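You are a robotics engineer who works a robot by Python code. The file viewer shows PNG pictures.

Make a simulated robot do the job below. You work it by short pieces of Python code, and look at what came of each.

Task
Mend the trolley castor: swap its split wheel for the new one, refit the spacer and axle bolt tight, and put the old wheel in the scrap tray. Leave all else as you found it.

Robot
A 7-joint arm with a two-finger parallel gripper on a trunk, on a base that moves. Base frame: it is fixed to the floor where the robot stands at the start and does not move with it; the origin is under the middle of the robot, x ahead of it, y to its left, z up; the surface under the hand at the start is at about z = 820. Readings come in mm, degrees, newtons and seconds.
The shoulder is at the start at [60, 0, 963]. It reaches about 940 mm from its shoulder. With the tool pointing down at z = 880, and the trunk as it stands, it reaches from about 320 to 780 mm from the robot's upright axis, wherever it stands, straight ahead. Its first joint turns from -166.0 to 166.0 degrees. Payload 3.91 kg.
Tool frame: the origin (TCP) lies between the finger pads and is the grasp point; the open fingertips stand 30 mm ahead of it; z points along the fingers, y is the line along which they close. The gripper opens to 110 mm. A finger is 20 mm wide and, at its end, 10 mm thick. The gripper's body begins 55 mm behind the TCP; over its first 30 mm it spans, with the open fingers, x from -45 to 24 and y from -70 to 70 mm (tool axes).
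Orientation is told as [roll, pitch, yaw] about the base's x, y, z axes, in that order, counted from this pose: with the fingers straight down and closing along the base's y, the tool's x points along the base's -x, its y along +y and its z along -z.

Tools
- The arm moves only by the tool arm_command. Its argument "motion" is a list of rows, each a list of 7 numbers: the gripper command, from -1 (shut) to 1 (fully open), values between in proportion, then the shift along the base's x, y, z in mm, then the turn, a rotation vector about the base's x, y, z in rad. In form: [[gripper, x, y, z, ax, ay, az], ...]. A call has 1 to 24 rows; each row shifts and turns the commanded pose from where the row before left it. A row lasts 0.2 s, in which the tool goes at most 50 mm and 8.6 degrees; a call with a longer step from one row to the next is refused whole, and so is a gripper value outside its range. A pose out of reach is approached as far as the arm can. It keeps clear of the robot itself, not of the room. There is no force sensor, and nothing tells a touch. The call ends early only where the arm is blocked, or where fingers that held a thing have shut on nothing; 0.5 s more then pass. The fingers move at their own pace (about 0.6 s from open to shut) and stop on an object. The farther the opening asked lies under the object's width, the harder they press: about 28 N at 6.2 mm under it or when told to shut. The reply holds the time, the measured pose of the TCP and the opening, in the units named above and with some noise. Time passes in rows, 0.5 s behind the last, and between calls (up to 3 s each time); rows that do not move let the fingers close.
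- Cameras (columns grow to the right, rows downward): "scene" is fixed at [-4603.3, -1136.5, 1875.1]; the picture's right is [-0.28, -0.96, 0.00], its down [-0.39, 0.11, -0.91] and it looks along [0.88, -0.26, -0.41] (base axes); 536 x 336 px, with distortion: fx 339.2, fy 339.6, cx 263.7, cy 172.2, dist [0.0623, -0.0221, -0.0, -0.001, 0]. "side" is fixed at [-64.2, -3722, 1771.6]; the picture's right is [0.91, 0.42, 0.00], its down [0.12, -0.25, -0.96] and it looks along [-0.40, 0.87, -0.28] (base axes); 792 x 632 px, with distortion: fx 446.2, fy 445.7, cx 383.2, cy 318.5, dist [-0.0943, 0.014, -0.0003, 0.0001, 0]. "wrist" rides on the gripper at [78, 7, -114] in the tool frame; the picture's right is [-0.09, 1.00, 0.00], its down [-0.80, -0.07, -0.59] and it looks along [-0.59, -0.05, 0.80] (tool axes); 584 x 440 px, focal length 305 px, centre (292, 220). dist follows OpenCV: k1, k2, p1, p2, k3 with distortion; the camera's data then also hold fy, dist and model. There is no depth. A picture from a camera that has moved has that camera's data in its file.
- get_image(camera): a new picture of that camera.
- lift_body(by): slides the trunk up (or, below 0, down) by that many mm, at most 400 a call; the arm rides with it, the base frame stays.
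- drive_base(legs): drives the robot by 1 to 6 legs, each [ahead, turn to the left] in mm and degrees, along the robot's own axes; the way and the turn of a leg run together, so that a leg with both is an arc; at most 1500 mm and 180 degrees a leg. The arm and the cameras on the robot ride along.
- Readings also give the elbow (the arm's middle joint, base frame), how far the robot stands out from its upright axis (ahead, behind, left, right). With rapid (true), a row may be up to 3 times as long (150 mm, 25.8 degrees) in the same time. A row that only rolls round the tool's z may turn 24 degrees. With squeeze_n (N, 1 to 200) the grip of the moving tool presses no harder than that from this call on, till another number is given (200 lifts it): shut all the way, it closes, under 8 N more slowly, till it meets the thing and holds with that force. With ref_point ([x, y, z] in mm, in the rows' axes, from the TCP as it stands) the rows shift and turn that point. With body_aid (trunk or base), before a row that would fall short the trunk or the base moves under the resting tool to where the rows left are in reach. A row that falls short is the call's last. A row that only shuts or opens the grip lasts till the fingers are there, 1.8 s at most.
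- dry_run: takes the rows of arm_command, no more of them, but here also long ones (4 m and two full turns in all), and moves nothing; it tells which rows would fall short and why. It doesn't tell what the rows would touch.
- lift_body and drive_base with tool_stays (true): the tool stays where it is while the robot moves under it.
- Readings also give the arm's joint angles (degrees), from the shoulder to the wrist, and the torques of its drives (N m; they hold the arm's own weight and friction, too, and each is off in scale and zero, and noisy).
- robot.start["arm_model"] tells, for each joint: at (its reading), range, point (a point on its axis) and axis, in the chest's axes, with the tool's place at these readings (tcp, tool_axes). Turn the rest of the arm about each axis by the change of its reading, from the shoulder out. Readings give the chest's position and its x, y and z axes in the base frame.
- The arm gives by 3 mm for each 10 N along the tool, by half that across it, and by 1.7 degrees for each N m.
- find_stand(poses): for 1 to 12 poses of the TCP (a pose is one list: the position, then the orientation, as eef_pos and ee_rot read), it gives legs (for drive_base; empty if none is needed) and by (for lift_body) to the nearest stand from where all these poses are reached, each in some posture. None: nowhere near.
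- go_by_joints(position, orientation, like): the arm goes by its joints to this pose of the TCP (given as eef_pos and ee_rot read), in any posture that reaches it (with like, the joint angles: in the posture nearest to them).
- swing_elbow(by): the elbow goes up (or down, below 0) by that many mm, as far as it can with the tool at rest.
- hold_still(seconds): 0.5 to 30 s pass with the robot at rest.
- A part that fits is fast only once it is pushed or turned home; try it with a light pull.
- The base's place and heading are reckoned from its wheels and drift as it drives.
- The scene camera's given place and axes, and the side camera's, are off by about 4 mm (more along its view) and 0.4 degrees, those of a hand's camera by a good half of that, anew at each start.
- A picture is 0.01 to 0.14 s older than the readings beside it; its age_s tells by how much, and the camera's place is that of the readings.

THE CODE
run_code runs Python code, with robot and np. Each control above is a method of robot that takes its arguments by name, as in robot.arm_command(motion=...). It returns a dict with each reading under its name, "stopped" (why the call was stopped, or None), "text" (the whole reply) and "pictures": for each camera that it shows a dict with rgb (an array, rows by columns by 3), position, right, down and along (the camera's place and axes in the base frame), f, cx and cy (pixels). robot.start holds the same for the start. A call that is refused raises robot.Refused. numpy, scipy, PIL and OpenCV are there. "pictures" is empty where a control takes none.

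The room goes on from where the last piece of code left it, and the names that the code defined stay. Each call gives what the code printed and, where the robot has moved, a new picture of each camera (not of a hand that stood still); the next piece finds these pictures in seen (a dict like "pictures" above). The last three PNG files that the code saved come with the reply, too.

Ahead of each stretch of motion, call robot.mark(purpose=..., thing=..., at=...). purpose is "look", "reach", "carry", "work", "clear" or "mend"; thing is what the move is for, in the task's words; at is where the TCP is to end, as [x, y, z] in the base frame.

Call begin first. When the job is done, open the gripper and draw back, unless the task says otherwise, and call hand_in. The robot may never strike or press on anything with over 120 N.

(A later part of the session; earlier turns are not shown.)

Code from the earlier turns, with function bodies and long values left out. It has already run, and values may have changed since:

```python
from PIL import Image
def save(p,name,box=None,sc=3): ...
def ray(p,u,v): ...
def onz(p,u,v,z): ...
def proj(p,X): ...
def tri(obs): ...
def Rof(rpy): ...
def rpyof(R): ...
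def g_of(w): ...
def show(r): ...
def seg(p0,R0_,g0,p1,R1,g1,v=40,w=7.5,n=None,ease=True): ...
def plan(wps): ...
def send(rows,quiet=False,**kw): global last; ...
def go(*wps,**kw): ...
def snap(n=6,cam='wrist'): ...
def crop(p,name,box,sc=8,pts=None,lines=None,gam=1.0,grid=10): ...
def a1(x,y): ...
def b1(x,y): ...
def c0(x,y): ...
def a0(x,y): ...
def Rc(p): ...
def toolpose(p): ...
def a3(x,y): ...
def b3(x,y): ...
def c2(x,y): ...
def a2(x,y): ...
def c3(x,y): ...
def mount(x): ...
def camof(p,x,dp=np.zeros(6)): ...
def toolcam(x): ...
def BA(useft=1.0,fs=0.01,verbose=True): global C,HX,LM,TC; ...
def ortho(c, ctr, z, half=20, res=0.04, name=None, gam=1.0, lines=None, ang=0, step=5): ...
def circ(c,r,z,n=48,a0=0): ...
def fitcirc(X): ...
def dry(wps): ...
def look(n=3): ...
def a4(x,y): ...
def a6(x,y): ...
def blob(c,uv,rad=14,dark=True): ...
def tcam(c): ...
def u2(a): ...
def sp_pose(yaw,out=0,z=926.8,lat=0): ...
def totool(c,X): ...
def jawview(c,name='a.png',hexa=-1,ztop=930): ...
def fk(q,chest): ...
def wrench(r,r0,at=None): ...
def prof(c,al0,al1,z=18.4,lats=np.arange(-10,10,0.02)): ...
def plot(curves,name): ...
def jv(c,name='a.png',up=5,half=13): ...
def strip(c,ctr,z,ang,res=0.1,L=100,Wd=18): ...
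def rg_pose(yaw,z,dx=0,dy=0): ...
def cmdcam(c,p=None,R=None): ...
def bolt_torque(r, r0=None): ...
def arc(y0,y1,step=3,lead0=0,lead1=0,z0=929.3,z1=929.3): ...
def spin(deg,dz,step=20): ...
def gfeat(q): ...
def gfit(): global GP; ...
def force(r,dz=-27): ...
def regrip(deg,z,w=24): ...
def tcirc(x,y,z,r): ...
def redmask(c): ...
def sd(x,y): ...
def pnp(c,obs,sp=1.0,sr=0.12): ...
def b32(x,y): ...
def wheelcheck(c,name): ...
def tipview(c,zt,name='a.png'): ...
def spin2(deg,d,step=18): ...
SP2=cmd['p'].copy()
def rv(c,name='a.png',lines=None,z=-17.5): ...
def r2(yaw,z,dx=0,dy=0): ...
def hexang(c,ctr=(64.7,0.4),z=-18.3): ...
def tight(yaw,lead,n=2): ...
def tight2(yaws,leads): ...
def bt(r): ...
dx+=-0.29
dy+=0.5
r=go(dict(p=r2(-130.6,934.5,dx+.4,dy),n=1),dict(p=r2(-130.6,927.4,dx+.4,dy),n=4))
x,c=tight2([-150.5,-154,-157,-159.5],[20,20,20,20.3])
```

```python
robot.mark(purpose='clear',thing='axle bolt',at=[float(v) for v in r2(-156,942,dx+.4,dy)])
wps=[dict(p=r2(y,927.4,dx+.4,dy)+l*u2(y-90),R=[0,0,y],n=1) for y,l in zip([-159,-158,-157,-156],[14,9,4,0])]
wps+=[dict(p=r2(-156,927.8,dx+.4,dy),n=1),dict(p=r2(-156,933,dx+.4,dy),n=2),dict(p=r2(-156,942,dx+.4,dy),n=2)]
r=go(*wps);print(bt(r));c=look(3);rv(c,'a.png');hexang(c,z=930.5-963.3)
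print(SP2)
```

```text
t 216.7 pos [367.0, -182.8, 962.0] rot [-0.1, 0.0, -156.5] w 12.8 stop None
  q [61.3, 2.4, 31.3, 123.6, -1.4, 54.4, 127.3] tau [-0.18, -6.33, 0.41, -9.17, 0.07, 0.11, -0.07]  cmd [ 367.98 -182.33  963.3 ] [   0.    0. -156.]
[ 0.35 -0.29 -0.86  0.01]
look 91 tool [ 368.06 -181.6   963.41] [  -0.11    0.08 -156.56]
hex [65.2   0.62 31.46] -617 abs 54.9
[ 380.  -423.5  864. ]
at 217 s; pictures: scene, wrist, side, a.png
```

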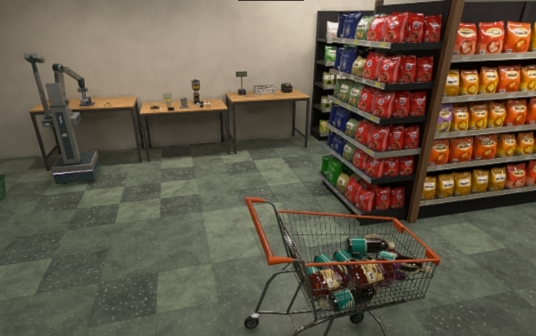

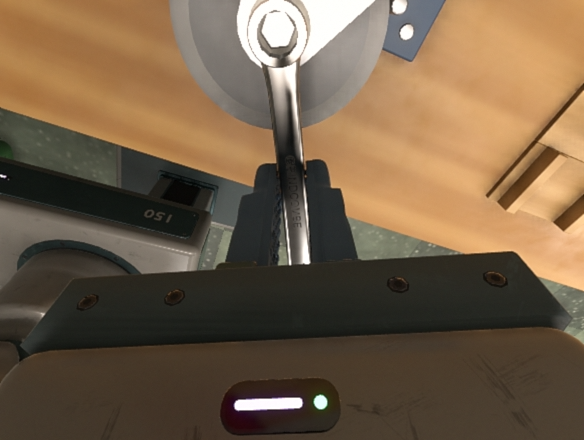

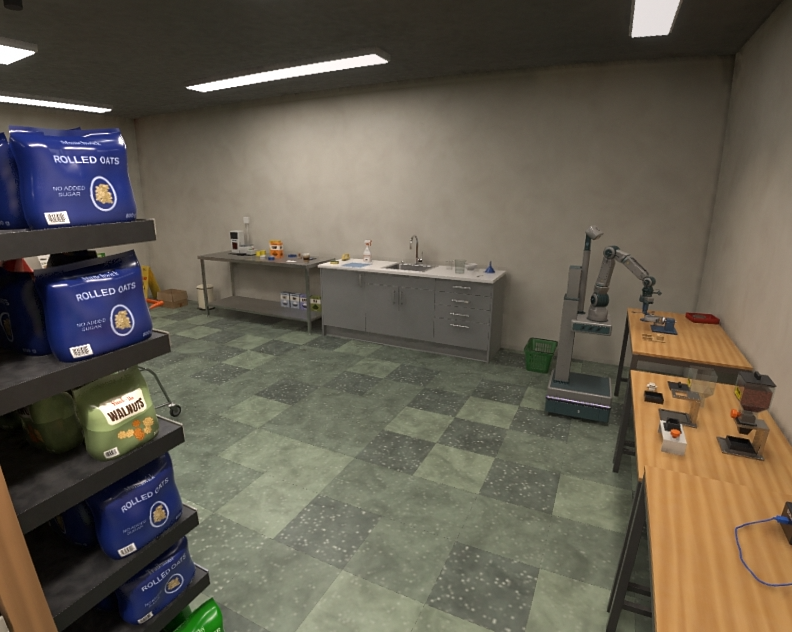

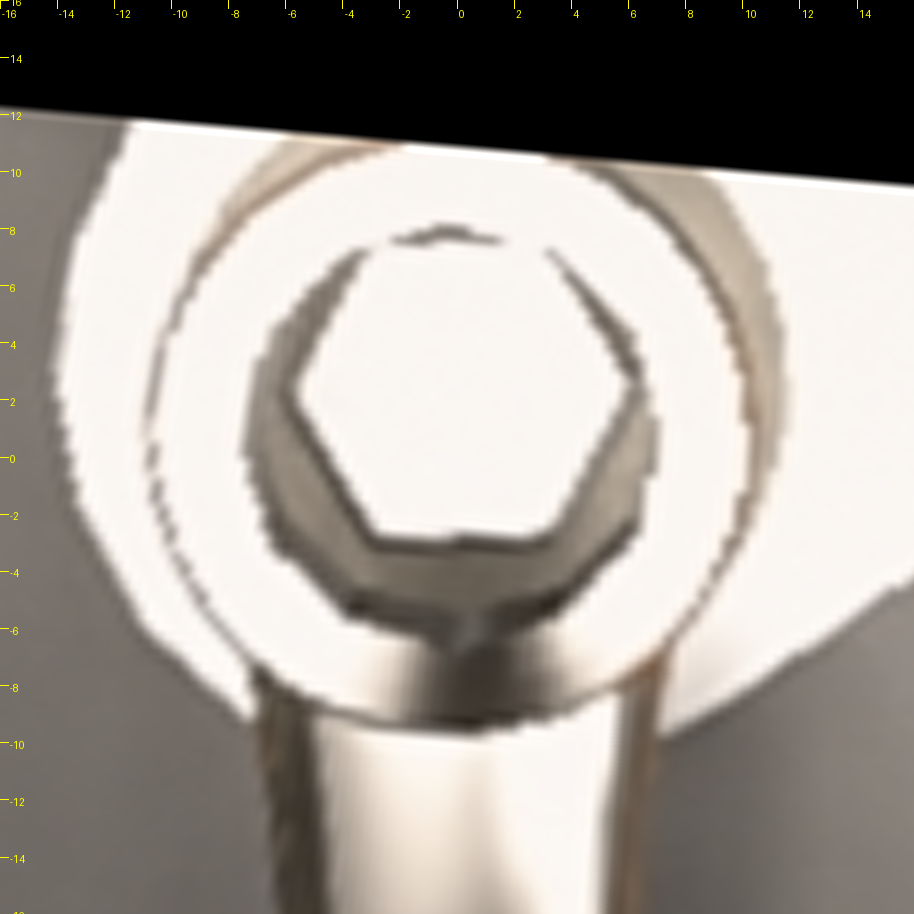

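```python
robot.mark(purpose='carry',thing='spanner',at=[380.0,-423.5,864.5])
r=go(dict(p=[371,-215,972],R=[0,0,-144],n=2),dict(p=[380,-345,962],R=[0,0,-106],n=5),dict(p=[380,-412,915],R=[0,0,-92.4],n=3),dict(p=[380,-423.5,876],n=2),dict(p=[380,-423.5,864.5],n=3))
force(r);c=look(1);save(c,'a.png')
```

```text
t 220.0 pos [381.2, -422.3, 864.2] rot [-0.2, -0.3, -92.7] w 12.8 stop None
  q [73.5, 35.8, 28.9, 96.8, -21.2, 52.8, 56.5] tau [-1.06, -13.2, 2.21, -7.38, 0.14, 0.13, -0.04]  cmd [ 380.  -423.5  864.5] [  0.    0.  -92.4]
  F [-0.15 -0.8   1.43] Mz -0.0 fk [ 380.97 -422.99  864.02]
look 92 tool [ 380.6  -423.9   865.77] [ -0.23  -0.32 -92.75]
at 220 s; pictures: scene, wrist, side, a.png
```

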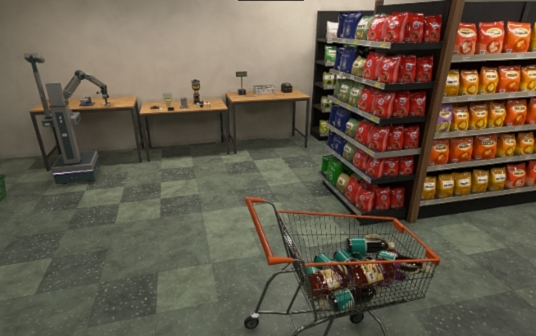

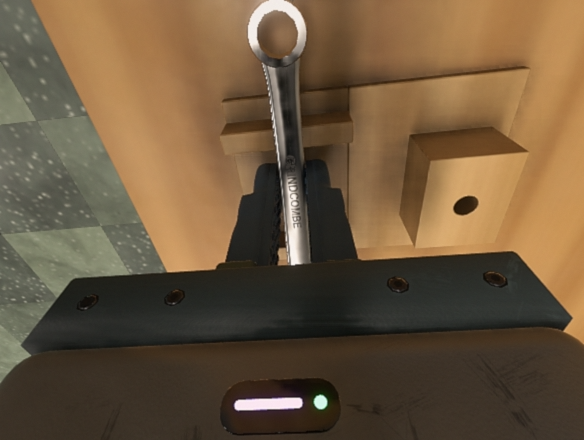

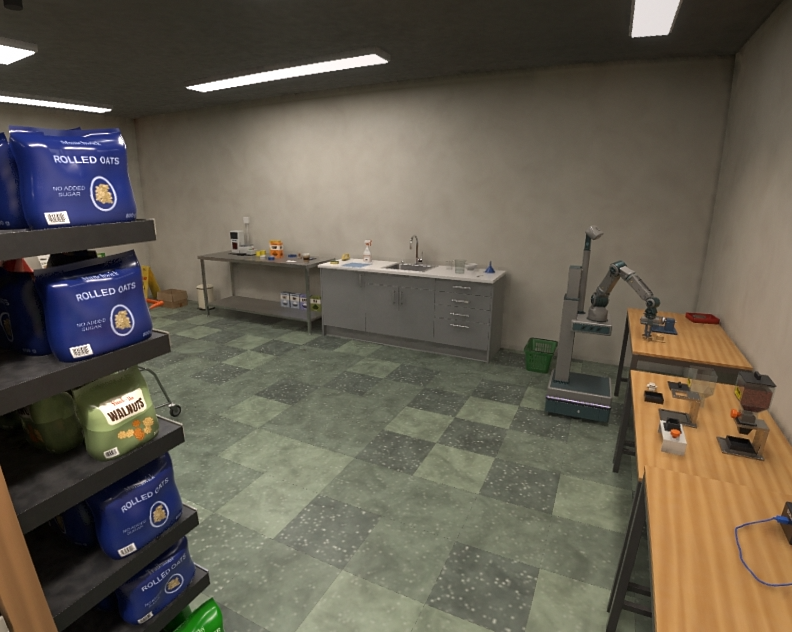

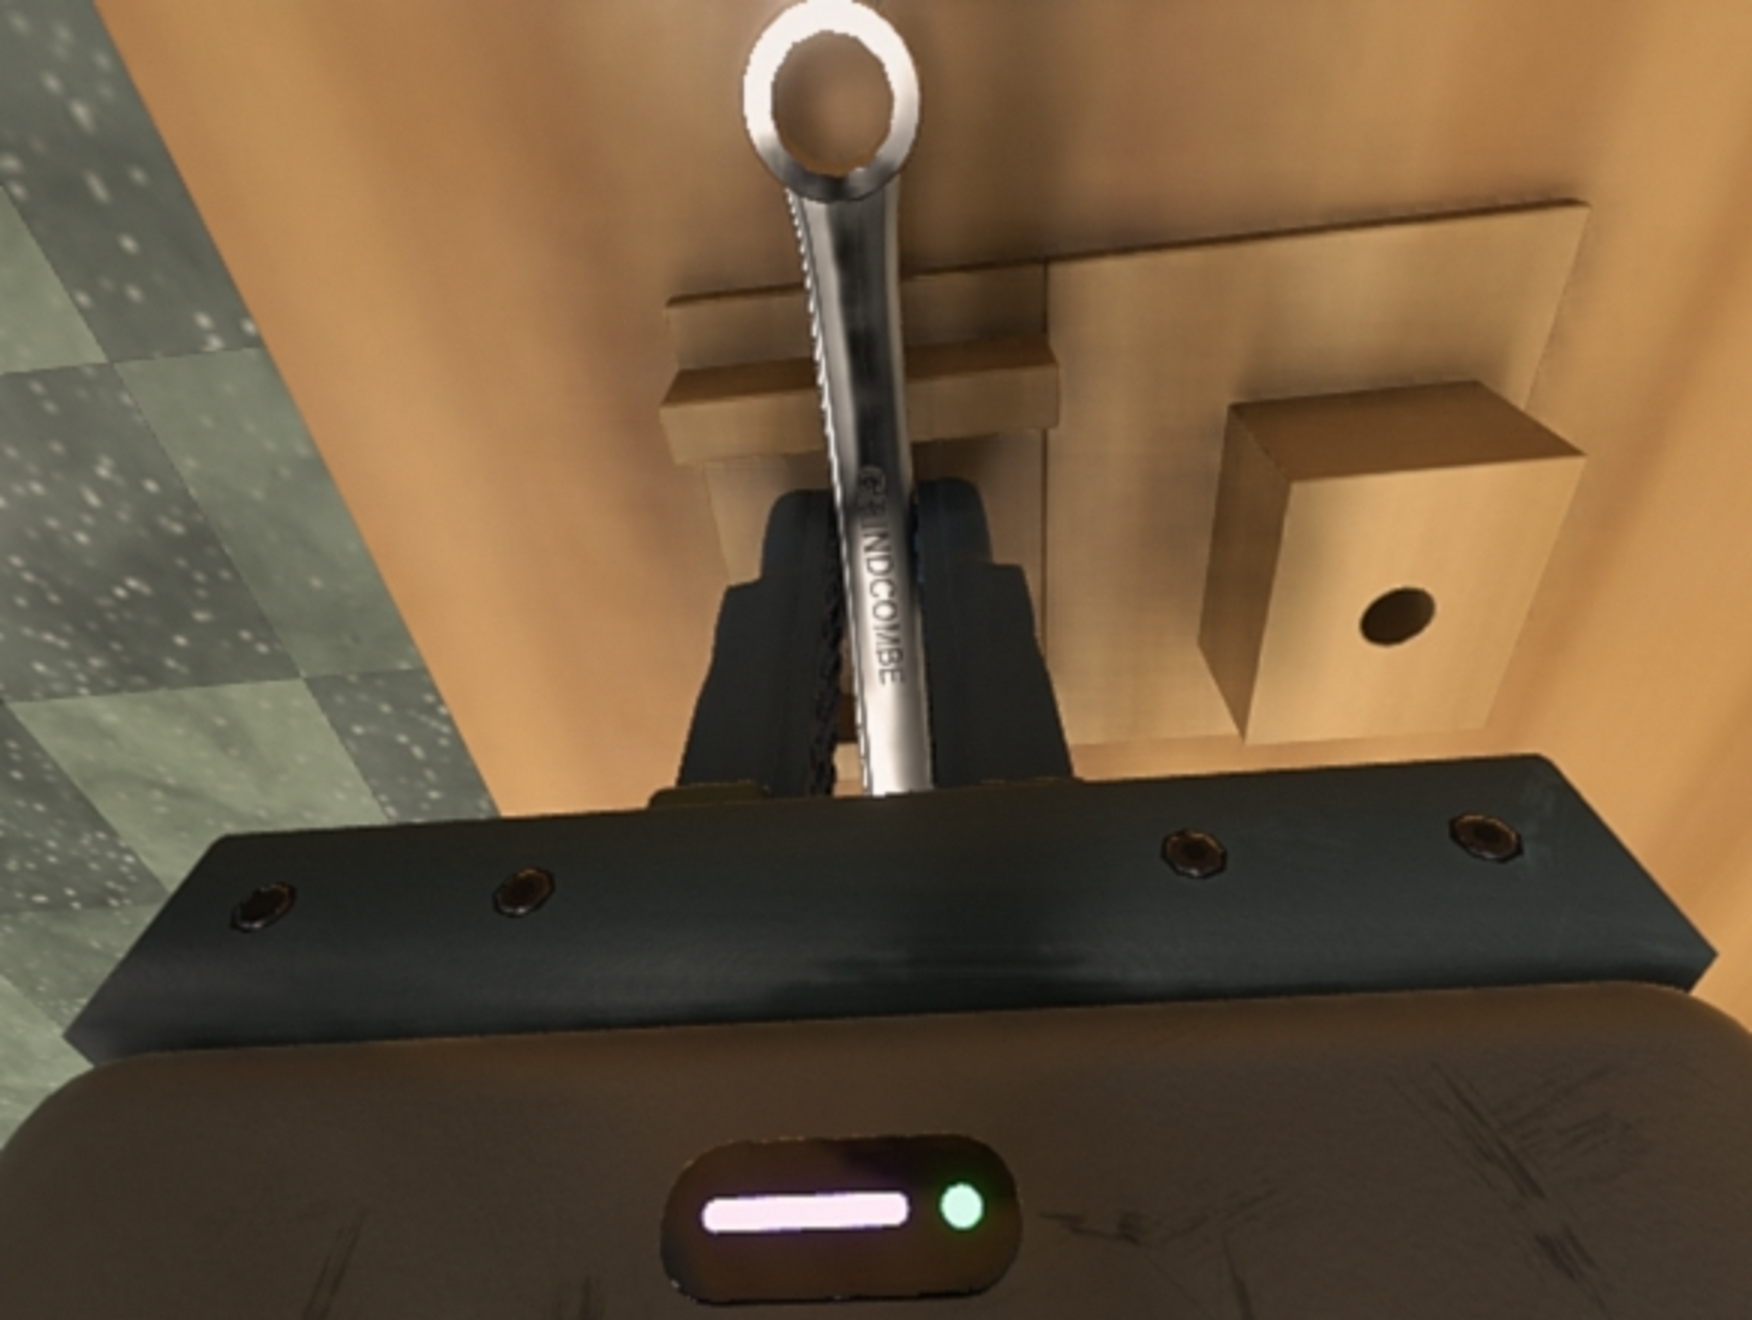

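```python
robot.mark(purpose='clear',thing='spanner',at=[325,-290,1060])
r=go(dict(w=32,n=2),dict(p=[380,-423.5,885],n=2),dict(p=[376,-423.5,935],w=50,n=2))
c1=look(1);save(c1,'a.png')
r=go(dict(p=[325,-290,1060],R=[0,0,0],w=110))
c2=look(3);save(c2,'b.png')
```

```text
t 222.1 pos [375.7, -423.5, 933.8] rot [-0.1, 0.1, -92.8] w 50.3 stop None
  q [76.0, 30.4, 31.7, 93.2, -17.7, 61.5, 53.5] tau [-1.29, -13.04, 2.32, -8.55, 0.1, 0.01, -0.06]  cmd [ 376.  -423.5  935. ] [  0.    0.  -92.4]
look 93 tool [ 375.9  -422.61  933.64] [ -0.09  -0.02 -92.82]
t 225.1 pos [325.7, -289.9, 1059.3] rot [-0.2, -0.2, 0.1] w 110.0 stop None
  q [99.8, 2.5, 53.9, 107.4, -2.2, 70.8, -45.3] tau [-1.02, -4.95, 0.41, -9.89, -0.07, 0.16, -0.01]  cmd [ 325. -290. 1060.] [-0.  0.  0.]
look 94 tool [ 326.01 -288.6  1059.79] [-0.35 -0.25  0.08]
at 225 s; pictures: scene, wrist, side, a.png, b.png
```

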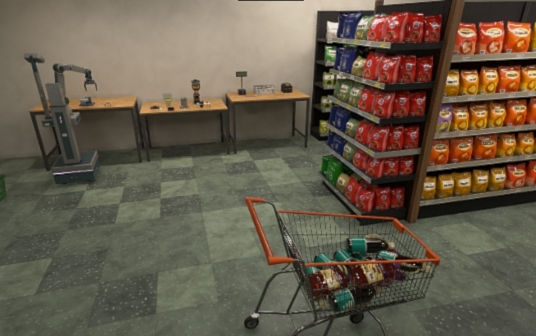

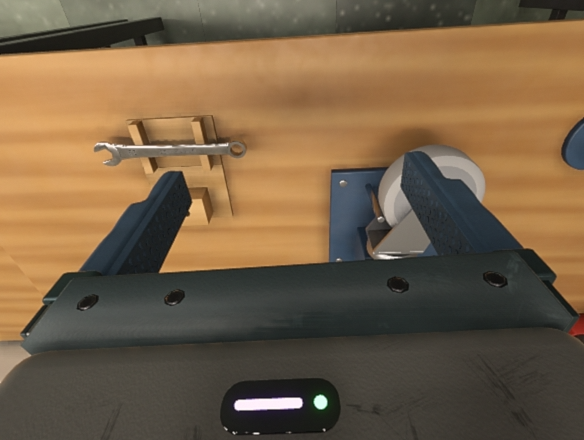

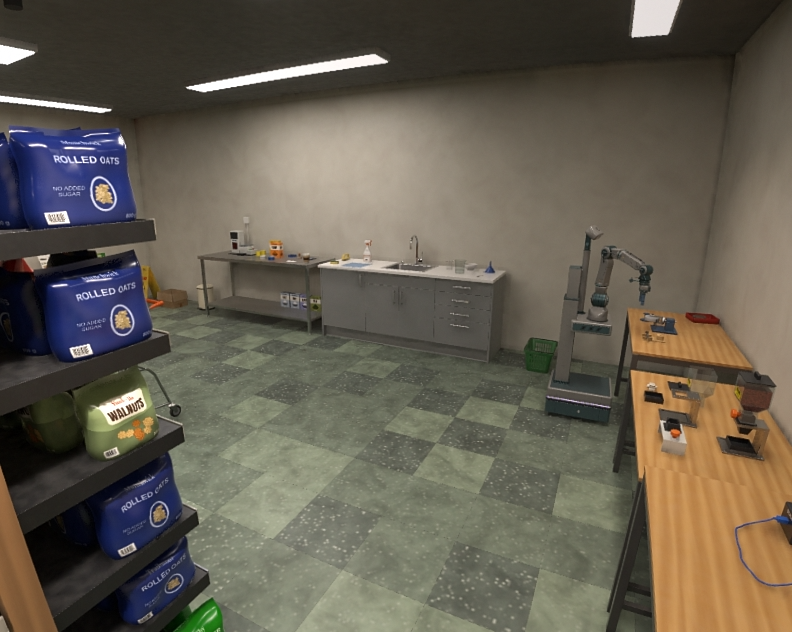

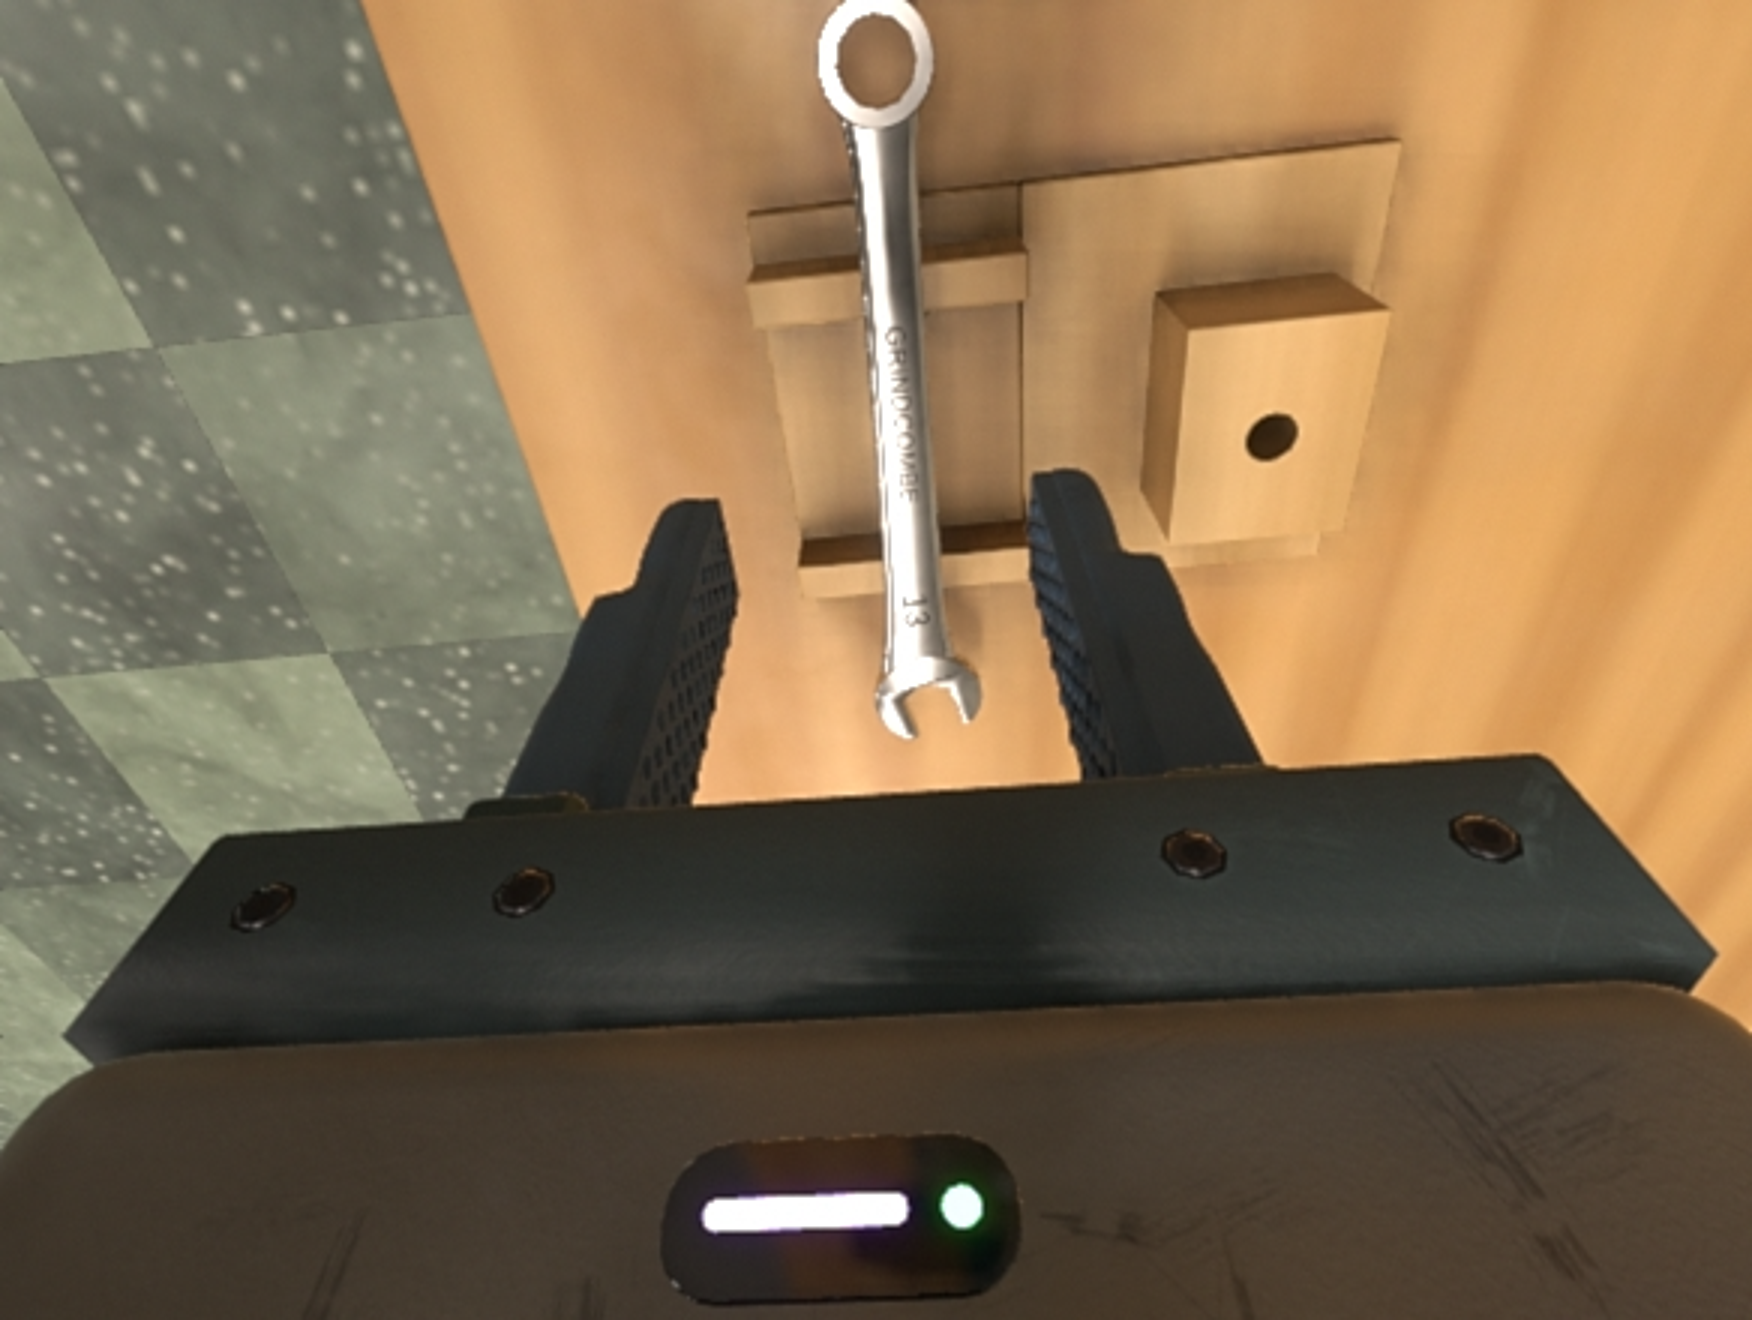

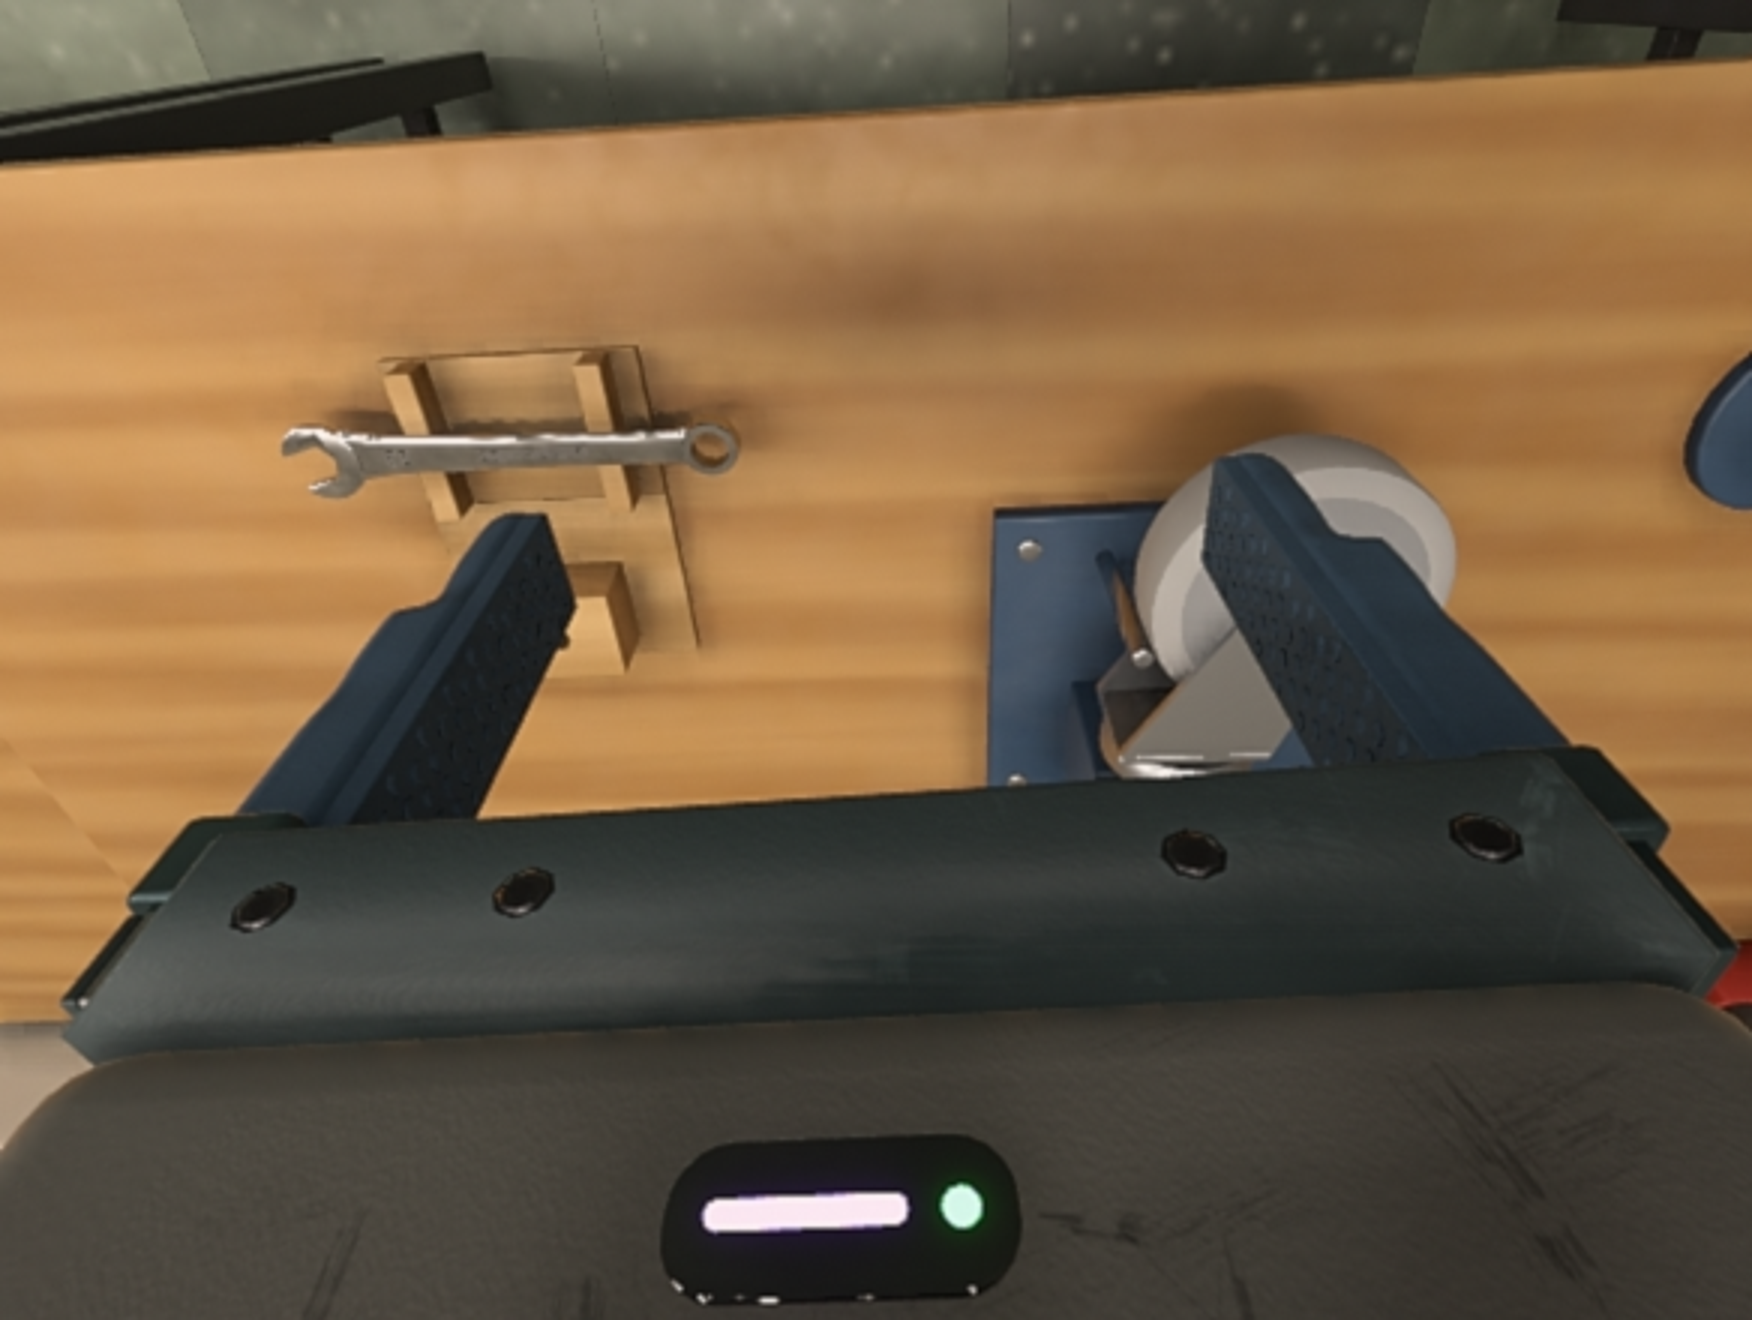

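```python
P0=robot.start['pictures']
I=Image.new('RGB',(1168*1,440));I.paste(Image.fromarray(np.asarray(P0['wrist']['rgb']).astype(np.uint8)),(0,0));I.paste(Image.fromarray(np.asarray(c2['rgb']).clip(0,255).astype(np.uint8)),(584,0));I=I.resize((1752,660),Image.LANCZOS);I.save('a.png')
sd=snap(6,'side')
box=(615,290,755,370)
A=Image.fromarray(np.asarray(P0['side']['rgb']).astype(np.uint8)).crop(box).resize((1120,640),Image.LANCZOS);B=Image.fromarray(np.asarray(sd['rgb']).clip(0,255).astype(np.uint8)).crop(box).resize((1120,640),Image.LANCZOS)
I=Image.new('RGB',(1120,1280));I.paste(A,(0,0));I.paste(B,(0,640));I.save('b.png')
```

```text
at 225 s; pictures: a.png, b.png
```

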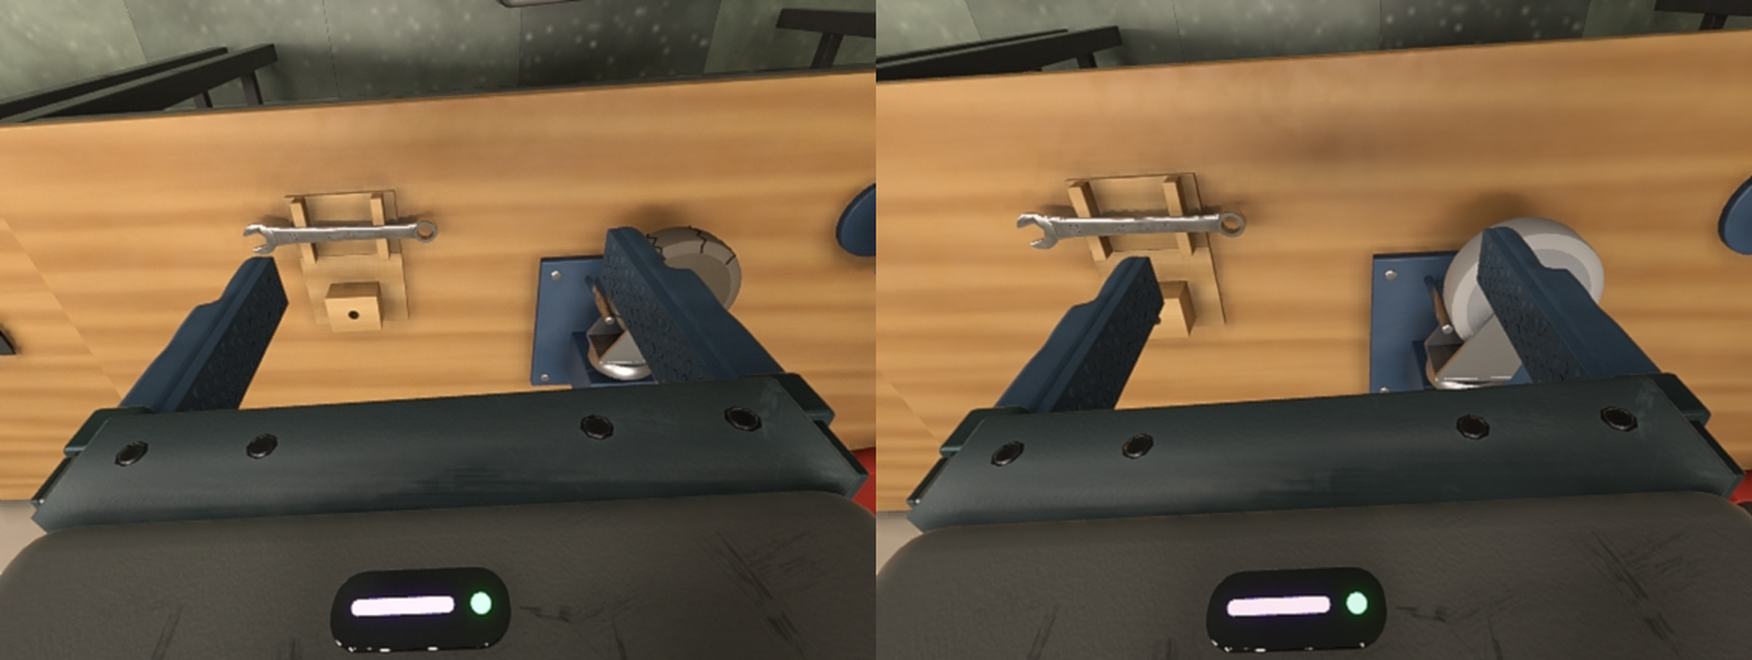

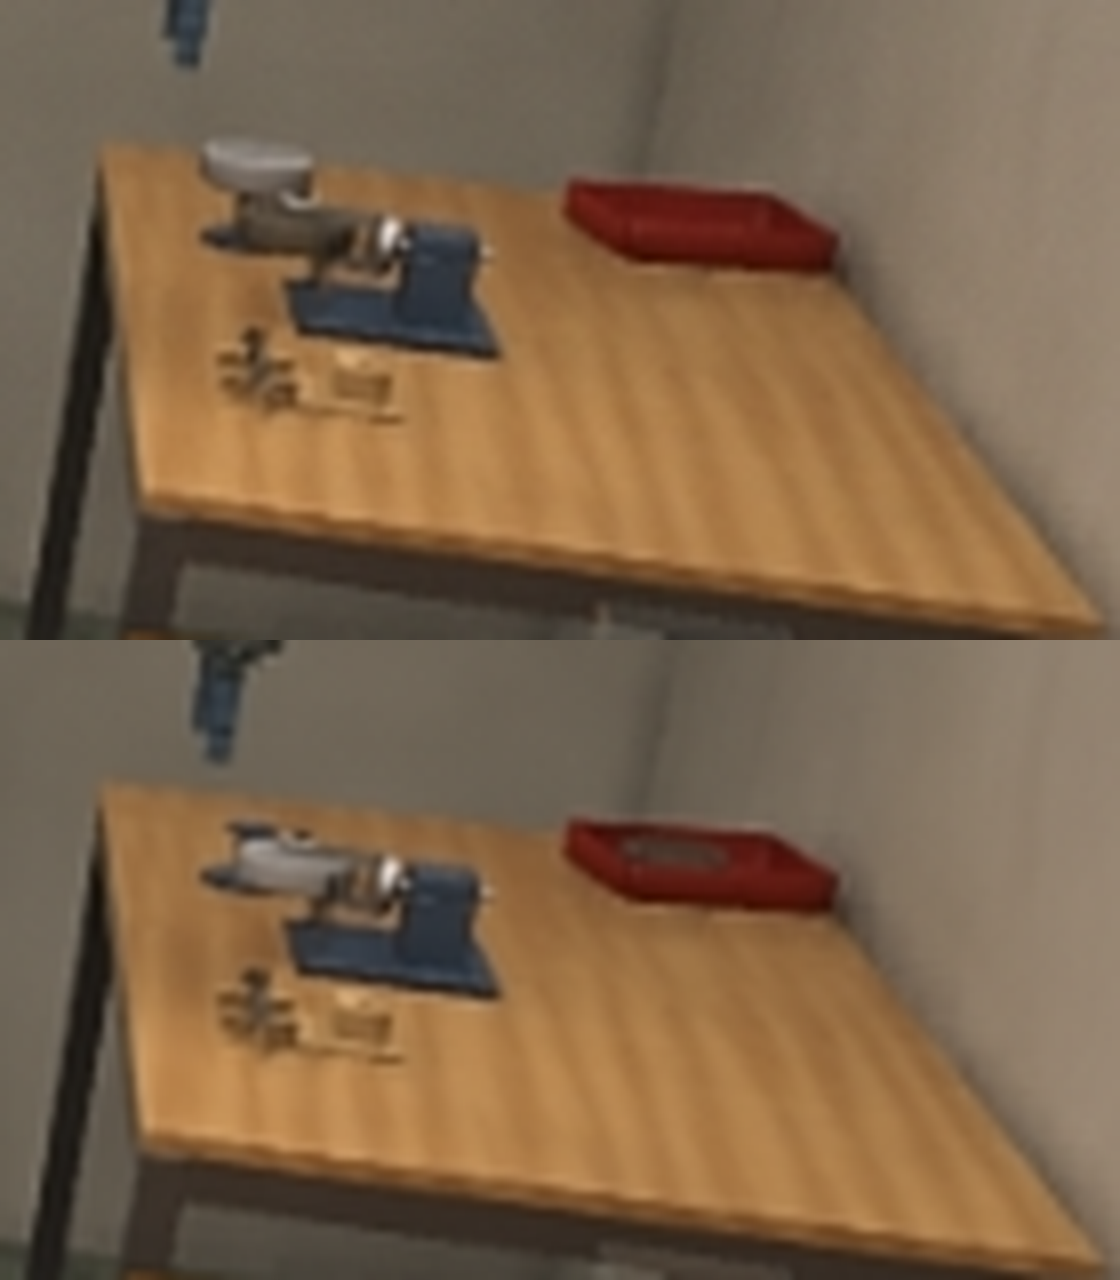

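Request:
hand_in()

```text
Handed in.
```

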